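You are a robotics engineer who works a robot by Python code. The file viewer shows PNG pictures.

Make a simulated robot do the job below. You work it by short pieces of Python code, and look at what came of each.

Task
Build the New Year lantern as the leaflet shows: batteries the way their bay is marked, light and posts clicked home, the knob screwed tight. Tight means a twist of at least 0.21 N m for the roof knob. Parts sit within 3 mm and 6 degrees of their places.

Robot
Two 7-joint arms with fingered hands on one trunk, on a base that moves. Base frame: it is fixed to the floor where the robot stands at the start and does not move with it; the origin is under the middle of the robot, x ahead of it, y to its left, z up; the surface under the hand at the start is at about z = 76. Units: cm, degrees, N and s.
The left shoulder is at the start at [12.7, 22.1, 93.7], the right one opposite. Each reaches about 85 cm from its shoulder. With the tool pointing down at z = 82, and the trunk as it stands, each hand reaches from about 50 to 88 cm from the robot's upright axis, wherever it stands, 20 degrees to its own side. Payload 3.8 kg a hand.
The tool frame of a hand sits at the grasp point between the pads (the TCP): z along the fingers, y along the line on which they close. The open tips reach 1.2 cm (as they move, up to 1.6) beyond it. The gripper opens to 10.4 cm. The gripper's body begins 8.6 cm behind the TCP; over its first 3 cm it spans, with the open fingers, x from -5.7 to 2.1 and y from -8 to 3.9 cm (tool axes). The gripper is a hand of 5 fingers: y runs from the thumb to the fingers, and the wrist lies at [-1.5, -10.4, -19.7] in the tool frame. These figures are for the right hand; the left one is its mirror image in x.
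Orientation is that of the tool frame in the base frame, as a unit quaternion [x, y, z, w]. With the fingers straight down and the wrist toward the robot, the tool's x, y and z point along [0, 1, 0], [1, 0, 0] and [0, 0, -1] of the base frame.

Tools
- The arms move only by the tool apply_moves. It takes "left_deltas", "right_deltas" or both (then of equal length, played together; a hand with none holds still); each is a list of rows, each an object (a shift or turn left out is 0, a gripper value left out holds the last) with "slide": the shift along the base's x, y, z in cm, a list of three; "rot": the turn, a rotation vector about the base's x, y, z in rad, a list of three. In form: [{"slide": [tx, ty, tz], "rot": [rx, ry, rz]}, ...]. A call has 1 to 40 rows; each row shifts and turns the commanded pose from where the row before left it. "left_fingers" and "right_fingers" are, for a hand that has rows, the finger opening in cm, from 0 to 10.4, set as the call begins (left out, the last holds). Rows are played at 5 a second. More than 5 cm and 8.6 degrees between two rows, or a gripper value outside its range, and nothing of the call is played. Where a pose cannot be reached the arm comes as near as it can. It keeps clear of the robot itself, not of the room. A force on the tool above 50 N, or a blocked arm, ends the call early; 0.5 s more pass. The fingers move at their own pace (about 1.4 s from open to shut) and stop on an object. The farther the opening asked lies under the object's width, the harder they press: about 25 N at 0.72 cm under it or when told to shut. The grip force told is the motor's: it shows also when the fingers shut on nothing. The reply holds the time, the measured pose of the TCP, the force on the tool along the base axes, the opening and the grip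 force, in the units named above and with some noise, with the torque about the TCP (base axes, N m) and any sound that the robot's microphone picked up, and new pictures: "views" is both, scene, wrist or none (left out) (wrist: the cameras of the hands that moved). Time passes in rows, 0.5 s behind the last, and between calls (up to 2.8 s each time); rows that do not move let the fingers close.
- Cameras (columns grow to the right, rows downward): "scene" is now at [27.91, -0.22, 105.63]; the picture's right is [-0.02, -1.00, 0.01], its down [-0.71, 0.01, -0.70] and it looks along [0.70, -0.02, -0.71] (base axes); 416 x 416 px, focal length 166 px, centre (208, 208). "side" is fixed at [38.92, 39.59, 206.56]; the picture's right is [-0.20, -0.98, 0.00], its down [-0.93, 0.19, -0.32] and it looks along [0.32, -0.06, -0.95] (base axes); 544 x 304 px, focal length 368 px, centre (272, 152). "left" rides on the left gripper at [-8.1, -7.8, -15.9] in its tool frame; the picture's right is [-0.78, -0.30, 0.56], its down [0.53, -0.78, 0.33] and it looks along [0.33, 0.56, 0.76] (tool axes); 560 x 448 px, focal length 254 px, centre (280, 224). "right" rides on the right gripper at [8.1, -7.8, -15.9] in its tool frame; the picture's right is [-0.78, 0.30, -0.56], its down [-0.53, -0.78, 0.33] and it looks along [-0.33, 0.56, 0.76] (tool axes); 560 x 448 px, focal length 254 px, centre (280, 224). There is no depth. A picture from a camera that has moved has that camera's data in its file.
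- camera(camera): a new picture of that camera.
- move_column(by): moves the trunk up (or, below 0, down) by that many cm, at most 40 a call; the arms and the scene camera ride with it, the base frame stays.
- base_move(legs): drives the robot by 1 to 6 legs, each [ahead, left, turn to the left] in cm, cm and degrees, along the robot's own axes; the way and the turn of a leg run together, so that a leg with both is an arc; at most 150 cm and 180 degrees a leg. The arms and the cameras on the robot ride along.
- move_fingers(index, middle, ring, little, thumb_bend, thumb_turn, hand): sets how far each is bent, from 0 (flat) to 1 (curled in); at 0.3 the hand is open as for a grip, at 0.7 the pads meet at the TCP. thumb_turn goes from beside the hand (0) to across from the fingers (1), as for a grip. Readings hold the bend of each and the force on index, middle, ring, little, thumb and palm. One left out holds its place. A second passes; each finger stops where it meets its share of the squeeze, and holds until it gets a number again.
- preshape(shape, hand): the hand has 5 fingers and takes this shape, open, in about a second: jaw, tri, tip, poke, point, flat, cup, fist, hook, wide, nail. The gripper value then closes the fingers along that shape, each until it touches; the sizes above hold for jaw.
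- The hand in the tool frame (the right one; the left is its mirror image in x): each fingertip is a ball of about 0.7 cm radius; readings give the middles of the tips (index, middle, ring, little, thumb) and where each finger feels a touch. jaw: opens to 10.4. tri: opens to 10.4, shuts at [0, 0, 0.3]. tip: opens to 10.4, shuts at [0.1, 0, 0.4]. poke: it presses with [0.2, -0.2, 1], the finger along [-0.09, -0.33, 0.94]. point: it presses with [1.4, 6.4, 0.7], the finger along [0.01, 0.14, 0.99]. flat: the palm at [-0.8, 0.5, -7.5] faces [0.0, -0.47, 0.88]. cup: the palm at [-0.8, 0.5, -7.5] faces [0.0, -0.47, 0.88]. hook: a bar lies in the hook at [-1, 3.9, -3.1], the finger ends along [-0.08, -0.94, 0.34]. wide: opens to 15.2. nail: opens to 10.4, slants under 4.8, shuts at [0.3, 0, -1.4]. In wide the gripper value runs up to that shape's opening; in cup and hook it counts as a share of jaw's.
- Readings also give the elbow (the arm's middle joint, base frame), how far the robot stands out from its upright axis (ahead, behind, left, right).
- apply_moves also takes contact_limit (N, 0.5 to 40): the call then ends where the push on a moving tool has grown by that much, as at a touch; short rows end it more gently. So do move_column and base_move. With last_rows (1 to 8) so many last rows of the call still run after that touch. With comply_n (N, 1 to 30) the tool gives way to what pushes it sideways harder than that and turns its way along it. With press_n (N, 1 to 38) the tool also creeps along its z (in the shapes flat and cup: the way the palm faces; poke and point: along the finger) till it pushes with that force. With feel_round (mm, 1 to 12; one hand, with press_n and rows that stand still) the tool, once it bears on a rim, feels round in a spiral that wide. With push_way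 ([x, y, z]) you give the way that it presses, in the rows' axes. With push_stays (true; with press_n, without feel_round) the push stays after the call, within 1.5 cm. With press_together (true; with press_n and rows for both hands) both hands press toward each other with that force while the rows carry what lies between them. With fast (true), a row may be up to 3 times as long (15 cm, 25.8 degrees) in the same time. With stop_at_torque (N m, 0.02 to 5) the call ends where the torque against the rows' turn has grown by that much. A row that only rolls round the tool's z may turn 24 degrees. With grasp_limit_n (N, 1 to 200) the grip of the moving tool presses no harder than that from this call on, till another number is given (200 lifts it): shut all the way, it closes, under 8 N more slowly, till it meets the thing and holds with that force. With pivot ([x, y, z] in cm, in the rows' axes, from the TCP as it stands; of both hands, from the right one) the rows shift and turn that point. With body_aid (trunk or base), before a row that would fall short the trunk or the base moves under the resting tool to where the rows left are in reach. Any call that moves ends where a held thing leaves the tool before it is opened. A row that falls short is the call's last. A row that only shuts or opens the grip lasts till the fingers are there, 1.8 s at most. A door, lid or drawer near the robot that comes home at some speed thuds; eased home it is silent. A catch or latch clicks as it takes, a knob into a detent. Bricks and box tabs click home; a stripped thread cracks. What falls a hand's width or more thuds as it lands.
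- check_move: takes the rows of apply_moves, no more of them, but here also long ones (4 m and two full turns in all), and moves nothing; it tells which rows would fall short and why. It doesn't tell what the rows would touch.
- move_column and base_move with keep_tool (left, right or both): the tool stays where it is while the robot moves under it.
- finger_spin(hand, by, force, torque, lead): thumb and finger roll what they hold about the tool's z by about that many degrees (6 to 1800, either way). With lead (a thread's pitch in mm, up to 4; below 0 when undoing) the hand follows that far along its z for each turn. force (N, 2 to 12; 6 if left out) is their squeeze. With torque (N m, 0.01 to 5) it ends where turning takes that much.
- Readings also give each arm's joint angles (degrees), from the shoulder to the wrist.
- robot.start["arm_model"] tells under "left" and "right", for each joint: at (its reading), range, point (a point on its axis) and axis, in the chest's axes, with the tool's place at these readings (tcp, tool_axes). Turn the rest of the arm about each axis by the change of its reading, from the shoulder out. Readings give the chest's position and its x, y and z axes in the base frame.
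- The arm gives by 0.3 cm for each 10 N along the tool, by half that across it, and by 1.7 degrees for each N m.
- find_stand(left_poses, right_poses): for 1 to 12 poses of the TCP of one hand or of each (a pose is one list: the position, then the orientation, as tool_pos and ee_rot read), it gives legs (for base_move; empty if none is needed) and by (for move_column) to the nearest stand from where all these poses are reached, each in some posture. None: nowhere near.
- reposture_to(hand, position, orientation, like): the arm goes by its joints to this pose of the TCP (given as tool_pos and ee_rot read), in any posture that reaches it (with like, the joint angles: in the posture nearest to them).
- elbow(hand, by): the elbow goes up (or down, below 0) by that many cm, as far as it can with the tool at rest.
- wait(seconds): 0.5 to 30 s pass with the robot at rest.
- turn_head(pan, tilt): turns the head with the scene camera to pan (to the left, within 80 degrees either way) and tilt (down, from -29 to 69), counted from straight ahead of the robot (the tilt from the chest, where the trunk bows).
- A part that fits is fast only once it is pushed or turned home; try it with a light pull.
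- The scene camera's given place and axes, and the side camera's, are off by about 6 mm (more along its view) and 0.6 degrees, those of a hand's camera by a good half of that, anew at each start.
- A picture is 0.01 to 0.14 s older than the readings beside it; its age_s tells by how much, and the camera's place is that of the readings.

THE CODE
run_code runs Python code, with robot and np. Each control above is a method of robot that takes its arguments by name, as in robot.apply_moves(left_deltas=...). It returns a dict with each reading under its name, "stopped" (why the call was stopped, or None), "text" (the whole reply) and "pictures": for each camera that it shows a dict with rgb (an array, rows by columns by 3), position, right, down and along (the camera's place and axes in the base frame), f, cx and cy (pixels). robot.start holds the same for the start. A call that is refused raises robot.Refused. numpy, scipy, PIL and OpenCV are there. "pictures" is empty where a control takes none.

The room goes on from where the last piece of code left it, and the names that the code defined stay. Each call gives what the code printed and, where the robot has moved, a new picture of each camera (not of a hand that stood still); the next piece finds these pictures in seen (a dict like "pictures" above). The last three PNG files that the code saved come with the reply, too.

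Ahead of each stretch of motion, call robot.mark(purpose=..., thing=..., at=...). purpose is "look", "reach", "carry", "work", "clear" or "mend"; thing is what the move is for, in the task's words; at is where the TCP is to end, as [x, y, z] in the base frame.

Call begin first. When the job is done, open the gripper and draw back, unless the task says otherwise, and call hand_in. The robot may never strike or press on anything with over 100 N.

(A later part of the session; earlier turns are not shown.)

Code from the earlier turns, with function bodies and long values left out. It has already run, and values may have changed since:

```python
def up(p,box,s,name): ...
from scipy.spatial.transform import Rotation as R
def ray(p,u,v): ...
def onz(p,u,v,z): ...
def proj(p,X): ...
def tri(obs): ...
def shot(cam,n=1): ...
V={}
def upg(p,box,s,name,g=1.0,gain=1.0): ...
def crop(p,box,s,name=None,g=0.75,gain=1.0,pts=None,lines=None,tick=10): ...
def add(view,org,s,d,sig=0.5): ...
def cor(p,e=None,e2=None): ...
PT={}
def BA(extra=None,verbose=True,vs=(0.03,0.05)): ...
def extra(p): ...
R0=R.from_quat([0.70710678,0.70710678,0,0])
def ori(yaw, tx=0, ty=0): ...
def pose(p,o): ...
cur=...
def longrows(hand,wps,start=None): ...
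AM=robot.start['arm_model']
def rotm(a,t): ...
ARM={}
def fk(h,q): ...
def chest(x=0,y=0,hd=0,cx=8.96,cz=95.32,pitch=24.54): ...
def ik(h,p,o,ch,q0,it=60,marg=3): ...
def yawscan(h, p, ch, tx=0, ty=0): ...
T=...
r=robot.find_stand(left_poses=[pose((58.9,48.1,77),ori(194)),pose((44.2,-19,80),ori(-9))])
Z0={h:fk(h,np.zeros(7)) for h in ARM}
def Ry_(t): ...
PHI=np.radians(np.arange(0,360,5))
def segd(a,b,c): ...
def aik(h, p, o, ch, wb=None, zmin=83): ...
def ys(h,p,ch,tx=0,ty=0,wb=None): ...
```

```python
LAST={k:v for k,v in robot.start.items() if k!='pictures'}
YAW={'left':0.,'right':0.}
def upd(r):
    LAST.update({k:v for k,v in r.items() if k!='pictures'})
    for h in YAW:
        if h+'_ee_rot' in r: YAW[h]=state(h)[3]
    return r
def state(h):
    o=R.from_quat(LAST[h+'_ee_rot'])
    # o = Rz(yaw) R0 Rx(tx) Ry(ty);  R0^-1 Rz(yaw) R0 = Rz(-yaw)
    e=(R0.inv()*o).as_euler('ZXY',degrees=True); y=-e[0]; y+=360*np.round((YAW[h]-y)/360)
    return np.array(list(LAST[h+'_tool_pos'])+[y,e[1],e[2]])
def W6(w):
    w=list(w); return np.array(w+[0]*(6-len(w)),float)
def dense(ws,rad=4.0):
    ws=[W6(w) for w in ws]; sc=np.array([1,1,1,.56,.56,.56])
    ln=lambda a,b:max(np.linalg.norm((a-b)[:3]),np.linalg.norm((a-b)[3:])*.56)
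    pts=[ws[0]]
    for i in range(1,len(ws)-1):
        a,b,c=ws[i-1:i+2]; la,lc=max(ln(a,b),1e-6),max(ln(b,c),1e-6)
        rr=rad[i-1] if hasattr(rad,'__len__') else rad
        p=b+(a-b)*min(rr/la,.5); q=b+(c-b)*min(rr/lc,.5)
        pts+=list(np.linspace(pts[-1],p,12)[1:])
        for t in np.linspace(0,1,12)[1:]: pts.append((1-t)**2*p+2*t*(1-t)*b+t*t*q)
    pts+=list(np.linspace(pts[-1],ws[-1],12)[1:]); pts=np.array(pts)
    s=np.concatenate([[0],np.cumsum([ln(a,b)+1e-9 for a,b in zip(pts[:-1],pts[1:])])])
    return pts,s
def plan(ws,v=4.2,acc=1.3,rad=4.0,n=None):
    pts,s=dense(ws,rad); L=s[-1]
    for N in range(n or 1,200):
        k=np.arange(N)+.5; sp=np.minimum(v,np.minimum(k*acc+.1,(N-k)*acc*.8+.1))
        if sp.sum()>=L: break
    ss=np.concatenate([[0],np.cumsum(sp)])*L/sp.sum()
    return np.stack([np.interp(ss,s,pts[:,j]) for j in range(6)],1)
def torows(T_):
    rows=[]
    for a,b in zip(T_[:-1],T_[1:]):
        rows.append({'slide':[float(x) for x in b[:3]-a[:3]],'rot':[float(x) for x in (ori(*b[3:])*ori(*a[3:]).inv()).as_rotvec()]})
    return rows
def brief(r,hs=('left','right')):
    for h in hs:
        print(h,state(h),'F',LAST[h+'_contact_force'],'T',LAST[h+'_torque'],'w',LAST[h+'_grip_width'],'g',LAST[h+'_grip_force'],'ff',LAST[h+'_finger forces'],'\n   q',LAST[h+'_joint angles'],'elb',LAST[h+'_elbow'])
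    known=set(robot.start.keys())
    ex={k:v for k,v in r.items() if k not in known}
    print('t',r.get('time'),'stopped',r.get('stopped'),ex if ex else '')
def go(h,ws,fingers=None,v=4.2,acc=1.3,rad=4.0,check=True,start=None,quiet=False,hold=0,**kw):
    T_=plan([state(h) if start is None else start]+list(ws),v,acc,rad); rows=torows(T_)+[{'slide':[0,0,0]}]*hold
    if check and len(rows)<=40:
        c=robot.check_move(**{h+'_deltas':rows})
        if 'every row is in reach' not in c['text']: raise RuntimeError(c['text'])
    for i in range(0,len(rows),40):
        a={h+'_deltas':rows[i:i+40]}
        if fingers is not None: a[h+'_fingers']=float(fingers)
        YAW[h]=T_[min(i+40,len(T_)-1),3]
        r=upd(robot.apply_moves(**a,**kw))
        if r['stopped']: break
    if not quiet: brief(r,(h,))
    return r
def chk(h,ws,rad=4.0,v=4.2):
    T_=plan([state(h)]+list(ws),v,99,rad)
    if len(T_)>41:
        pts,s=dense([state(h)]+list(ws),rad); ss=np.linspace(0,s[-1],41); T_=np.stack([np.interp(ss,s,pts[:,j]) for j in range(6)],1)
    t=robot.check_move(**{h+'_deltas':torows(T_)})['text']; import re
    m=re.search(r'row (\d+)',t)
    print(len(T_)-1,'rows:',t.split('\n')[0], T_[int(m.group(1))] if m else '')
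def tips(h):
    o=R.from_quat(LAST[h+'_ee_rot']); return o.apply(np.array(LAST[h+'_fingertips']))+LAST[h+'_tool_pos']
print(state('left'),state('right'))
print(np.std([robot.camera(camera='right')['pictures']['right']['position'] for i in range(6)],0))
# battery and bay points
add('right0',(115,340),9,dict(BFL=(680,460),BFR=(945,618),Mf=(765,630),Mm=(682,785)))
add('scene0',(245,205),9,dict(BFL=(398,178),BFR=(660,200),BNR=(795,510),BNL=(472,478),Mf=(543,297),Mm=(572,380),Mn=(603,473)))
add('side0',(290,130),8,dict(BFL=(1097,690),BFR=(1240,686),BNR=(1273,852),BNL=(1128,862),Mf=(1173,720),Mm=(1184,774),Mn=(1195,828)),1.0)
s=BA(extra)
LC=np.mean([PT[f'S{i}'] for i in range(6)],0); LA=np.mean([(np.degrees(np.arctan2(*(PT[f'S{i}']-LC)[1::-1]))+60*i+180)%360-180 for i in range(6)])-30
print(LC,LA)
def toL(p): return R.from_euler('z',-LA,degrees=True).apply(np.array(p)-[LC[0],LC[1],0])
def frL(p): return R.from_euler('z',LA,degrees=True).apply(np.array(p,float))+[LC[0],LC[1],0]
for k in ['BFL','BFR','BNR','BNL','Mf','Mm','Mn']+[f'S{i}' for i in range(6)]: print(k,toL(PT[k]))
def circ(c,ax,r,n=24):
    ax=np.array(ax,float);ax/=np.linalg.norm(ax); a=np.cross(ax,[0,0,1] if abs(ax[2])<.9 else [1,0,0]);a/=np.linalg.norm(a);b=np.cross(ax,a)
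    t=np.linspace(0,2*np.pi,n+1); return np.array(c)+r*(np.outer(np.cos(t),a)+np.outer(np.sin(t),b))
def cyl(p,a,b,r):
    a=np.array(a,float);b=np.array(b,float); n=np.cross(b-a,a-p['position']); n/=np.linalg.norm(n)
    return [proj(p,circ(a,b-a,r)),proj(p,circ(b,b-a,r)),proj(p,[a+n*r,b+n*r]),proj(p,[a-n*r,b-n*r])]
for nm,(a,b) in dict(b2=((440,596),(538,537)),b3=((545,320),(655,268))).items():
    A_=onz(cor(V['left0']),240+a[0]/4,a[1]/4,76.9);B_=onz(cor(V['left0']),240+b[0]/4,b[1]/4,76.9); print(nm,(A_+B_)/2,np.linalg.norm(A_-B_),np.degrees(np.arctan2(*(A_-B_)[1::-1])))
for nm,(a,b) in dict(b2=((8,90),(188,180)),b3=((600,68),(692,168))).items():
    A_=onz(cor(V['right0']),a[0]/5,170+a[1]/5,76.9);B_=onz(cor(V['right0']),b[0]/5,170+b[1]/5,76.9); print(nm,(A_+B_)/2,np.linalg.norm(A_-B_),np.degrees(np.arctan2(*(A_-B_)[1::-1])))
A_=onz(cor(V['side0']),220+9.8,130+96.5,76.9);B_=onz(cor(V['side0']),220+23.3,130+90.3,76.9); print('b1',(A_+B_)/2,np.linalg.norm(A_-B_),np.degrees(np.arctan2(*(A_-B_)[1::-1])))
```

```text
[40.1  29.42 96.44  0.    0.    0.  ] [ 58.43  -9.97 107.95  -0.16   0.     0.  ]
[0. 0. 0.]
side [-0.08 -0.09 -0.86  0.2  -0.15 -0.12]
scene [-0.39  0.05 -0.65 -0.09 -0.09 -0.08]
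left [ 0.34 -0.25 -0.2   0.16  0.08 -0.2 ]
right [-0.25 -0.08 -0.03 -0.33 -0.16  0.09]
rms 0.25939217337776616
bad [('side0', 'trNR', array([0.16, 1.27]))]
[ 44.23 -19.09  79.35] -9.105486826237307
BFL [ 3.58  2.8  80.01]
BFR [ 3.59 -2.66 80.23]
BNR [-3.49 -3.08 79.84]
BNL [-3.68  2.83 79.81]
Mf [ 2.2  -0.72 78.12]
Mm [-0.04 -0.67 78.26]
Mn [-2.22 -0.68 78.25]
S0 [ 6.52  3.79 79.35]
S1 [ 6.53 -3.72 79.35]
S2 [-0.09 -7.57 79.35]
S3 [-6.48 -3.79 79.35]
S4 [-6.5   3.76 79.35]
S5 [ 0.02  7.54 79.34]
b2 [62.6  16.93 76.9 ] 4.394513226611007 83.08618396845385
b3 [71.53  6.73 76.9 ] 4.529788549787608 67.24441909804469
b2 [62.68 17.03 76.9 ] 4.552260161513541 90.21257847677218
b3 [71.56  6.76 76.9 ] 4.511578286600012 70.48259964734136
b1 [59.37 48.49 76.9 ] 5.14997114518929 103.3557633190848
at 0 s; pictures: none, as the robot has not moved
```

```python
import warnings; warnings.filterwarnings('ignore')
import time
def mg(h,p,y,ch,wb,tx=0,ty=0): return aik(h,p,ori(y,tx,ty),ch,wb)[0].max()
t0=time.time();res=[]
for h,wb in (('left',-1),('left',1),('right',1),('right',-1)):
  for cz in (95.3,105,115):
    best=[]
    for y in (range(-10,26,7) if h=='left' else range(20,56,7)):
      for gap in (16,21):
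        x=28.3+y*0.133-gap
        for hd in ((-50,-35,-20,-5) if h=='left' else (0,15,30,45)):
          ch=chest(x,y,hd,cz=cz)
          mp=[mg(h,(83.3,45.1,93),yy,ch,wb) for yy in (78,-102)]
          if max(mp)<3: continue
          ml=np.array([min(mg(h,(44.2,-19,z),yy,ch,wb) for z in (106,)) for yy in (-249,-189,-129,-69,-9,51)])
          sc=np.maximum(ml[:3],ml[3:]).min()
          best.append((min(sc,max(mp)),round(x,1),y,hd,np.round(mp),np.round(ml)))
    best.sort(key=lambda b:-b[0]); print(h,wb,cz)
    for b in best[:4]: print('   ',b)
print(time.time()-t0)
```

```text
left -1 95.3
    (np.float64(6.533491828118224), 14.7, 18, -50, array([38.,  0.]), array([-27.,   7.,  27.,  17.,  -1., -15.]))
    (np.float64(6.142057739594122), 6.9, -3, -50, array([  6., -99.]), array([-14.,   1.,  20.,  19.,   8., -10.]))
    (np.float64(5.777680484497665), 13.8, 11, -50, array([ 40., -99.]), array([-15.,   8.,  19.,   6.,  -3., -16.]))
    (np.float64(4.3454415132606865), 8.8, 11, -50, array([ 40., -99.]), array([-18.,   4.,  24.,  16.,  -3., -15.]))
left -1 105
    (np.float64(14.135926521930672), 9.7, 18, -50, array([42.,  0.]), array([-9., 14., 31., 19.,  7., -2.]))
    (np.float64(13.58187410884535), 15.6, 25, -50, array([29., 19.]), array([-99.,  14.,  30.,  20.,   7., -12.]))
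    (np.float64(10.831888000588247), 10.6, 25, -50, array([32., 16.]), array([-99.,   9.,  36.,  28.,  11.,  -8.]))
    (np.float64(7.181569846364118), 9.7, 18, -35, array([26., 10.]), array([-99.,   7.,  27.,  17.,   3., -13.]))
left -1 115
    (np.float64(19.757545793271703), 10.6, 25, -50, array([31., 23.]), array([-8., 20., 47., 32., 18.,  4.]))
    (np.float64(19.218788071918496), 15.6, 25, -50, array([27., 26.]), array([-4., 24., 34., 19., 13.,  0.]))
    (np.float64(18.268256236658758), 9.7, 18, -50, array([40.,  6.]), array([ 5., 23., 34., 18., 14.,  7.]))
    (np.float64(16.134611366979755), 9.7, 18, -35, array([32., 16.]), array([-8., 18., 32., 16.,  9., -2.]))
left 1 95.3
    (np.float64(7.3103937444722105), 14.7, 18, -50, array([19.,  2.]), array([-27.,   9.,   7.,  17.,  -1., -15.]))
    (np.float64(6.960260196913455), 8.8, 11, -50, array([ 19., -99.]), array([-18.,   7.,  13.,  16.,  -3., -15.]))
    (np.float64(6.939424806946531), 7.8, 4, -50, array([ 24., -99.]), array([-16.,   7.,  21.,  15.,   3., -15.]))
    (np.float64(6.142057739594122), 6.9, -3, -50, array([  6., -99.]), array([-14.,   6.,  26.,  19.,   8., -10.]))
left 1 105
    (np.float64(14.219787282514426), 9.7, 18, -50, array([25.,  0.]), array([-8., 18., 14., 19.,  7., -2.]))
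    (np.float64(12.07359625313435), 10.6, 25, -50, array([26., 20.]), array([-99.,  12.,  17.,  28.,  11.,  -8.]))
    (np.float64(11.484352039659385), 15.6, 25, -50, array([20., 22.]), array([-99.,  18.,  11.,  20.,   7., -12.]))
    (np.float64(9.123155003114107), 9.7, 18, -35, array([25., 10.]), array([-99.,   9.,  21.,  17.,   3., -13.]))
left 1 115
    (np.float64(19.605313317405813), 10.6, 25, -50, array([30., 31.]), array([-7., 25., 20., 32., 18.,  4.]))
    (np.float64(16.134611366979755), 9.7, 18, -35, array([32., 16.]), array([-8., 22., 24., 16.,  9., -2.]))
    (np.float64(15.283983998373152), 9.7, 18, -50, array([30.,  6.]), array([ 6., 27., 15., 18., 14.,  7.]))
    (np.float64(14.627942235338896), 15.6, 25, -50, array([25., 28.]), array([-4., 29., 15., 19., 13.,  0.]))
right 1 95.3
    (np.float64(16.61612281454997), 18.7, 48, 0, array([ 30., -99.]), array([-99.,  -2.,  17.,  23.,  18., -99.]))
    (np.float64(16.61408127864013), 13.7, 48, 0, array([ 17., -99.]), array([-99., -16.,  22.,  23.,  20., -99.]))
    (np.float64(13.134292216992336), 13.7, 48, 15, array([30.,  2.]), array([-99., -99.,  17.,  19.,  13., -99.]))
    (np.float64(11.655582840677978), 15.9, 27, 30, array([ 14., -99.]), array([-15.,  12.,  12.,  17.,  -3., -11.]))
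right 1 105
    (np.float64(25.325492233595625), 14.6, 55, 0, array([42.,  2.]), array([-99., -99.,  25.,  32.,  27., -99.]))
    (np.float64(20.063921332116657), 19.6, 55, 0, array([36.,  8.]), array([-99.,   5.,  20.,  29.,  24., -99.]))
    (np.float64(18.68252359332017), 18.7, 48, 0, array([33.,  2.]), array([-18.,  14.,  20.,  30.,  19.,   5.]))
    (np.float64(18.18059727194471), 13.7, 48, 0, array([ 35., -99.]), array([-99.,   8.,  24.,  32.,  18.,   6.]))
right 1 115
    (np.float64(28.248540583813995), 14.6, 55, 0, array([46.,  8.]), array([-99.,  13.,  29.,  41.,  28., -99.]))
    (np.float64(22.575568665646767), 12.8, 41, 15, array([ 35., -99.]), array([ 5., 25., 23., 23., 15., 10.]))
    (np.float64(22.452274185290452), 19.6, 55, 0, array([39., 14.]), array([-99.,  20.,  22.,  37.,  24., -99.]))
    (np.float64(22.225150822211678), 18.7, 48, 0, array([36.,  8.]), array([ 0., 25., 22., 29., 19., 18.]))
right -1 95.3
    (np.float64(18.31724756568357), 18.7, 48, 0, array([ 38., -99.]), array([-99.,  -3.,  29.,  23.,  18., -99.]))
    (np.float64(16.62389754880612), 17.8, 41, 0, array([ 35., -99.]), array([-25.,   1.,  26.,  22.,  17.,  -1.]))
    (np.float64(16.61408127864013), 13.7, 48, 0, array([ 17., -99.]), array([-99., -16.,  27.,  23.,  21., -99.]))
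    (np.float64(13.134292216992336), 13.7, 48, 15, array([35., -0.]), array([-99., -99.,  25.,  19.,  13., -99.]))
right -1 105
    (np.float64(27.41421625813273), 14.6, 55, 0, array([42.,  2.]), array([-99., -99.,  36.,  32.,  27., -99.]))
    (np.float64(24.72455017814637), 13.7, 48, 0, array([ 35., -99.]), array([-99.,   5.,  32.,  32.,  25.,   4.]))
    (np.float64(23.92282276645681), 19.6, 55, 0, array([45.,  8.]), array([-99.,   4.,  37.,  29.,  24., -99.]))
    (np.float64(20.051251282077388), 18.7, 48, 0, array([46.,  2.]), array([-18.,  11.,  33.,  30.,  20.,   3.]))
right -1 115
    (np.float64(29.332960969401242), 14.6, 55, 0, array([48.,  8.]), array([-99.,  11.,  41.,  41.,  29., -99.]))
    (np.float64(24.6527440818471), 17.8, 41, 30, array([41.,  8.]), array([-0., 25., 36., 28., 15.,  8.]))
    (np.float64(24.361390909119457), 19.6, 55, 0, array([51., 14.]), array([-99.,  16.,  43.,  37.,  24., -99.]))
    (np.float64(24.097061921305713), 13.7, 48, 0, array([ 41., -99.]), array([-5., 16., 32., 32., 24., 15.]))
6.894644498825073
at 0 s; pictures: none, as the robot has not moved
```

```python
for x in (95,100,105,110,115,125):
    r=robot.find_stand(left_poses=[pose((x,20,85),ori(0))],right_poses=[pose((x-5,-20,85),ori(0))]); print(x,r['text'].replace('\n',' '))
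L=[pose((83.3,45.1,93),ori(78)),pose((44.2,-19,106),ori(-189)),pose((44.2,-19,106),ori(-129)),pose((44.2,-19,106),ori(-69)),pose((44.2,-19,80),ori(-189)),pose((59,48,77),ori(14)),pose((62,17,77),ori(-7))]
print(robot.find_stand(left_poses=L)['text'])
for stand,kw in [((9,16,-45),dict(cz=105)),((9,16,-45),dict(cz=112)),((9,16,-45),dict(cz=112,cx=4,pitch=10)),((10,20,-45),dict(cz=112,cx=0,pitch=0))]:
    print(stand,kw)
    for n,p in T.items(): print(f'{n:6s}',ys('left',p,chest(*stand,**kw)),'   ',ys('left',p,chest(*stand,**kw),wb=1),'   ',ys('right',p,chest(*stand,**kw)))
crop(V['side0'],(250,200,544,304),4,'a.png',0.6);
```

```text
95 legs: None by: None
100 legs: None by: None
105 legs: None by: None
110 legs: None by: None
115 legs: None by: None
125 legs: None by: None
legs: [[7.5, 0.0, 0.0], [0.0, 0.0, -30.0]]
by: 10.0
(9, 16, -45) {'cz': 105}
b1     +#################|#|#+++++######     +#################|#|#+++++######     ..................|.|............
b2     .+###########++...|.|...++.+#####     #############++...|.|...+########     ..................|.|............
b3     +.+###############|#|#####+.+####     ##################|#|############     ..................|.|............
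light  ##################|#|############     ##################|#|############     ..................|.|............
P1     ##################|#|############     ##################|#|############     ..................|.|............
P6     ++#+++############|#|#####++#+++#     ++##++############|#|#####++##++#     ..................|.|............
N1     #####.......+#####|#|##########..     #####.......+#####|#|##########..     ..................|.|............
N1up   ####+.......+#####|#|#########+..     ####+.......+#####|#|#########+..     ..................|.|............
N6     #####+++##########|#|##########++     ######++##########|#|###########+     ..................|.|............
roof   #################+|.|...+########     #################+|.|...+########     ..................|.|............
lan    ##################|#|###++#######     ##################|#|############     ##################|#|############
lanP   ++################|#|###++++#####     ##################|#|############     ##################|#|############
lanN   ....+##########++#|+|++.......+##     ....+##########++#|+|++.......+##     ##+.......+++#++##|#|#+#####+....
(9, 16, -45) {'cz': 112}
b1     ##################|#|##++########     ##################|#|##++########     ..................|.|............
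b2     .+############++..|.|.++#+.+#####     ##############++..|.|.++#########     ..................|.|............
b3     +++###############|#|#####+++####     ##################|#|############     ..................|.|............
light  ##################|#|############     ##################|#|############     ..................|.|............
P1     ##################|#|############     ##################|#|############     ..................|.|............
P6     #+################|#|######+#####     ##################|#|############     ..................|.|............
N1     #####.......######|#|##########..     #####.......######|#|##########..     ..................|.|............
N1up   #####.......######|#|##########..     #####.......######|#|##########..     ..................|.|............
N6     ##################|#|############     ##################|#|############     ..................|.|............
roof   #################+|+|++++########     #################+|+|++++########     ..................|.|............
lan    ##################|#|##+++#######     ##################|#|############     ##################|#|############
lanP   ##################|#|###++#######     ##################|#|############     ##################|#|############
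lanN   ..++###########+++|#|#++++..++###     +++############+++|#|#+++++++####     ####+++++++##+++##|#|#########+++
(9, 16, -45) {'cz': 112, 'cx': 4, 'pitch': 10}
b1     ##################|#|############     ##################|#|############     ..................|.|............
b2     ++##############++|+|+###+++#####     ################++|+|+###########     ..................|.|............
b3     ++################|#|#####++#####     ##################|#|############     ..................|.|............
light  ##################|#|############     ##################|#|############     ..................|.|............
P1     ######+###########|#|###########+     ##################|#|############     ..................|.|............
P6     ###+...+##########|#|########+...     ###+...+##########|#|########+...     ..................|.|............
N1     ####........+#####|#|#########...     ####........+#####|#|#########...     ..................|.|............
N1up   ####........+#####|#|#########...     ####........+#####|#|#########...     ..................|.|............
N6     #####+++##########|#|##########++     ######++##########|#|###########+     ..................|.|............
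roof   ##################|#|++##########     ##################|#|++##########     ..................|.|............
lan    +#################|#|###+.+######     ##################|#|############     ##################|#|############
lanP   +#################|#|####++######     ##################|#|############     ##################|#|############
lanN   ....+#############|#|###++....+##     ...+##############|#|###++...+###     ###+...++#########|#|########+...
(10, 20, -45) {'cz': 112, 'cx': 0, 'pitch': 0}
b1     ##################|#|+++#########     ##################|#|+++#########     ..................|.|............
b2     .+################|#|####+.+#####     ##################|#|############     ..................|.|............
b3     ###+..+###########|#|########+..+     ###+..+###########|#|########+..+     ..................|.|............
light  ##################|#|############     ##################|#|############     ..................|.|............
P1     ####....+#########|#|#########...     ####....+#########|#|#########...     ..................|.|............
P6     .........+########|#|#####.......     .........+########|#|#####.......     ..................|.|............
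N1     ###+........######|#|########+...     ###+........######|#|########+...     ..................|.|............
N1up   ###+........######|#|########+...     ###+........######|#|########+...     ..................|.|............
N6     ####+...+#########|#|#########+..     ####+...+#########|#|#########+..     ..................|.|............
roof   ##################|#|############     ##################|#|############     ..................|.|............
lan    ......############|#|##+........#     ......############|#|##+........#     ##+...+###########|#|#######+...+
lanP   .....+############|#|##++......+#     .....+############|#|##++......+#     ###+.++###########|#|########+.++
lanN   ......############|#|##+........#     ......############|#|##+........#     #+......+#########|#|######+.....
a.png origin 250 200 scale 4
at 0 s; pictures: scene, side, a.png
```

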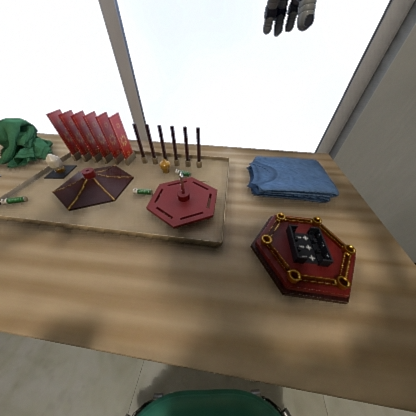

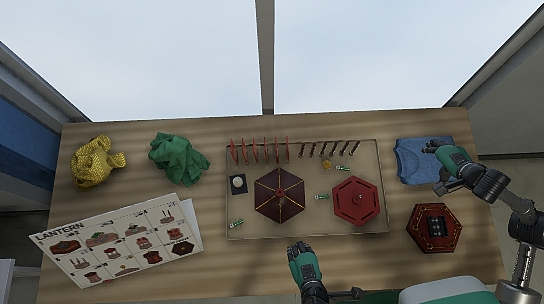

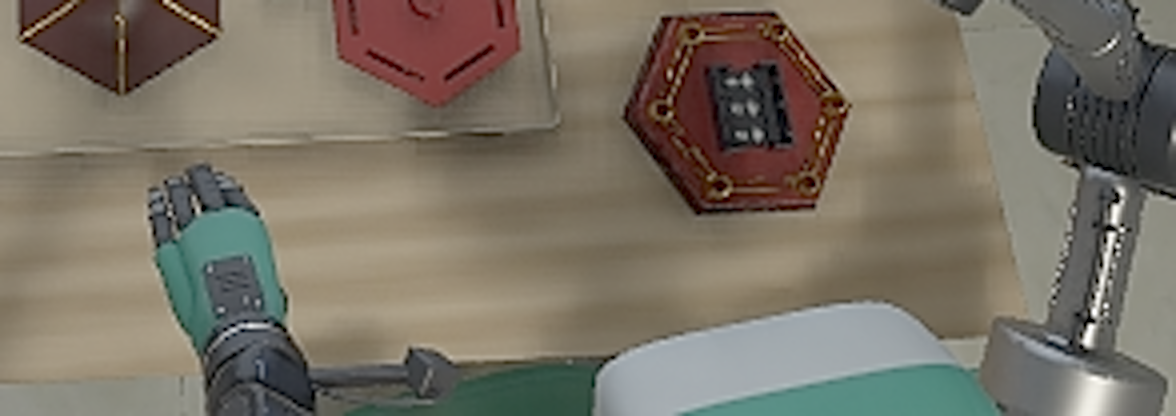

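```python
robot.mark(purpose='reach',thing='battery',at=[62.6,17.0,77.5])
r=upd(robot.preshape(shape='tip',hand='right')); print(r['text'])
chk('right',[(62.6,12,96,-5),(62.6,17,86,-5),(62.6,17,77.3,-5),(62.6,17,90,-5),(52,-5,92,-100),(44.2,-19,88,-189),(44.2,-19,80,-189)])
```

```text
time: 0.9
left_tool_pos: [40.1, 29.42, 96.44]
left_ee_rot: [0.707, 0.707, 0.0, 0.0]
left_contact_force: [0.3, -0.5, 0.1]
left_torque: [-0.01, 0.01, 0.0]
left_grip_width: 10.37
left_grip_force: 0.0
left_shape: jaw
left_bend: [0.3, 0.3, 0.3, 0.3, 0.3, 0.97]
left_finger forces: [0.1, 0.1, 0.1, 0.0, 0.0, 0.1]
left_fingertips: [[-0.61, 5.76, 0.32], [1.1, 5.95, 0.41], [2.77, 5.91, 0.0], [4.27, 5.75, -1.87], [0.0, -5.95, 0.23]]
left_joint angles: [70.5, 82.0, 9.4, 134.7, 97.5, -108.7, 46.0]
left_elbow: [17.18, 51.3, 93.28]
right_tool_pos: [58.42, -9.96, 107.96]
right_ee_rot: [0.708, 0.706, 0.0, 0.0]
right_contact_force: [0.0, 0.7, 0.5]
right_torque: [0.0, -0.01, 0.03]
right_grip_width: 10.29
right_grip_force: 0.1
right_shape: tip
right_bend: [0.31, 0.9, 0.92, 0.92, 0.3, 0.97]
right_finger forces: [0.1, 0.1, 0.1, 0.0, 0.1, 0.1]
right_fingertips: [[0.18, 5.8, 0.33], [-0.91, -0.33, -4.31], [-2.59, -0.76, -5.04], [-3.64, -0.79, -5.59], [0.01, -5.85, 0.14]]
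right_joint angles: [135.3, 26.2, -56.8, 83.6, -108.7, 113.1, -130.7]
right_elbow: [37.59, -32.84, 105.05]
trunk travel left (down, up): [-5.0, 40.6]
robot x, y, heading: [0.24, -0.2, -0.2]
stands out: [65.2, 32.8, 58.3, 40.7]
chest position: [8.96, -0.03, 95.32]
chest axes: [[0.9097, 0.0, -0.4153], [0.0, 1.0, -0.0001], [0.4153, 0.0001, 0.9097]]
head pan, tilt: [-1.3, 20.7]
39 rows: every row is in reach
at 1 s; pictures: scene, side
```

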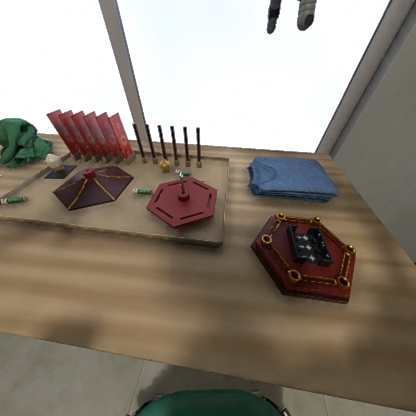

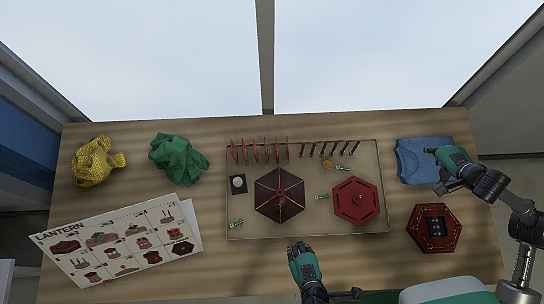

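```python
r=go('right',[(62.6,15,95,-5),(62.6,17,83,-5)],fingers=3.2,rad=8)
print(LAST['right_fingertips'])
def snap(cam,name,n=4):
    V[name]=shot(cam,n); V[name]['st']={h:state(h) for h in YAW}; V[name]['tips']={h:tips(h) for h in YAW}; return cor(V[name])
p=snap('right','right1'); q=snap('left','left1'); snap('scene','scene1')
crop(p,(0,0,560,448),2.5,'a.png',pts=np.vstack([proj(p,np.array(list(PT.values()))),proj(p,tips('right'))]))
crop(q,(240,0,545,235),4,'b.png',pts=proj(q,tips('right')));
```

```text
right [62.72 17.18 83.09 -4.94 -0.01 -0.16] F [0.5, -0.3, -0.3] T [0.02, 0.01, 0.05] w 3.34 g 0.0 ff [0.0, 0.1, 0.1, 0.0, 0.0, 0.0] 
   q [129.8, -10.3, -92.2, 63.1, -110.9, 85.0, -100.9] elb [40.25, -14.04, 100.76]
t 3.9 stopped None {"right joints allow a turn about the tool's z of": [20.0, -60.0]}
[[0.11, 2.2, 0.31], [-0.89, -0.4, -4.73], [-2.51, -0.69, -5.49], [-3.6, -0.79, -6.11], [-0.01, -2.41, 0.17]]
a.png origin 0 0 scale 2.5
b.png origin 240 0 scale 4
at 4 s; pictures: scene, right, side, a.png, b.png
```

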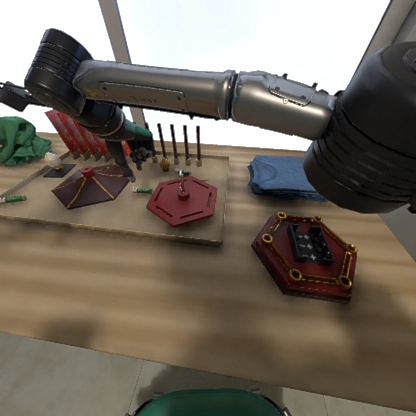

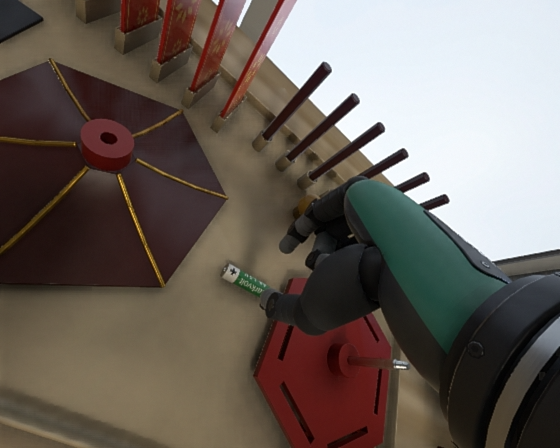

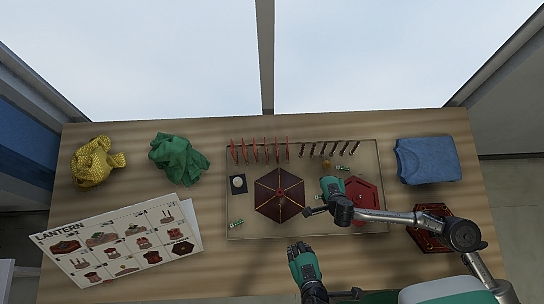

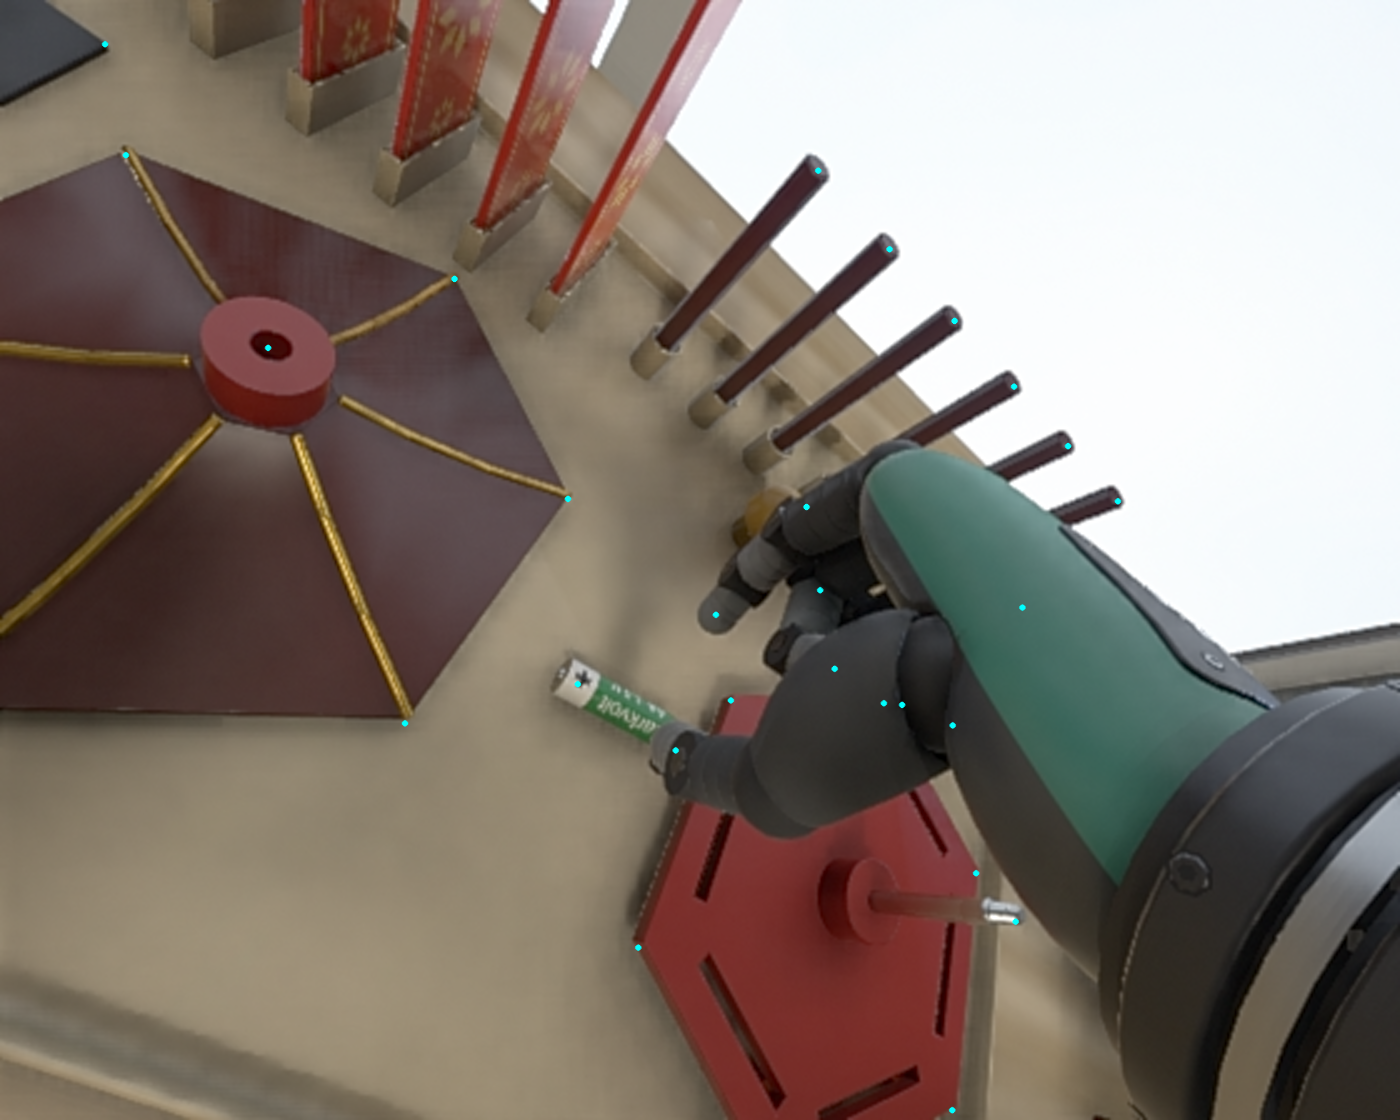

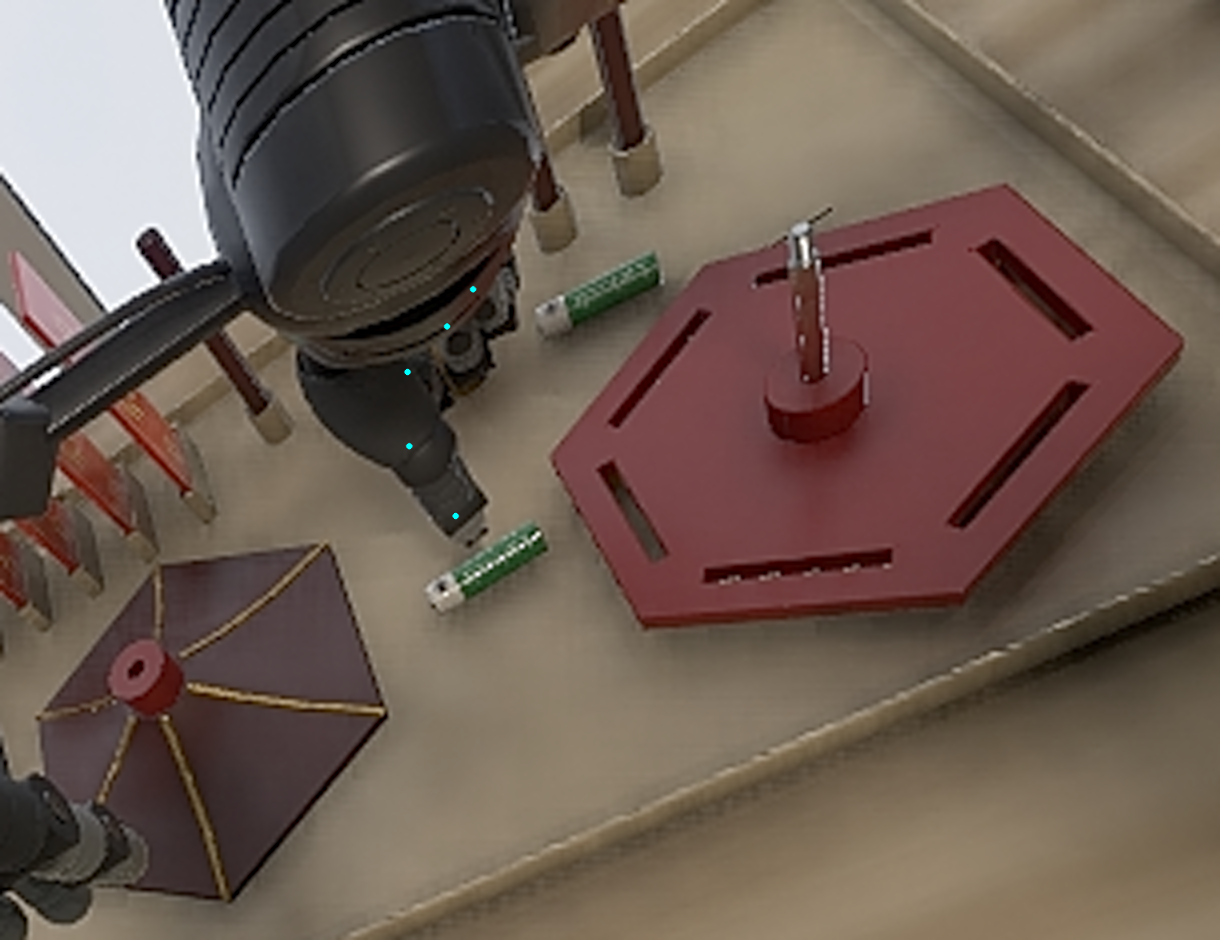

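```python
MOUNT={}
for h in ('left','right'):
    p=robot.start['pictures'][h]; o=R.from_quat(robot.start[h+'_ee_rot']); Rc=np.stack([p['right'],p['down'],p['along']],1)
    MOUNT[h]=(o.inv().apply(p['position']-robot.start[h+'_tool_pos']),o.inv().as_matrix()@Rc); print(MOUNT[h])
def toolof(p,h):
    Rc=np.stack([p['right'],p['down'],p['along']],1); o=R.from_matrix(Rc@MOUNT[h][1].T); return p['position']-o.apply(MOUNT[h][0]),o
pp,o=toolof(V['right1'],'right'); print(pp,(R0.inv()*o).as_euler('ZXY',degrees=True))
p=cor(V['right1'])
crop(p,(200,200,360,400),7,'a.png')
crop(p,(0,0,340,300),4,'b.png')
crop(p,(240,40,470,220),6,'c.png');
```

```text
(array([ -8.17,  -7.92, -15.91]), array([[-0.78,  0.53,  0.34],
       [-0.3 , -0.78,  0.55],
       [ 0.56,  0.33,  0.76]]))
(array([  7.98,  -7.7 , -15.91]), array([[-0.78, -0.54, -0.33],
       [ 0.3 , -0.78,  0.56],
       [-0.56,  0.33,  0.76]]))
[62.56 17.28 82.99] [ 4.88  0.01 -0.24]
a.png origin 200 200 scale 7
b.png origin 0 0 scale 4
c.png origin 240 40 scale 6
at 4 s; pictures: a.png, b.png, c.png
```

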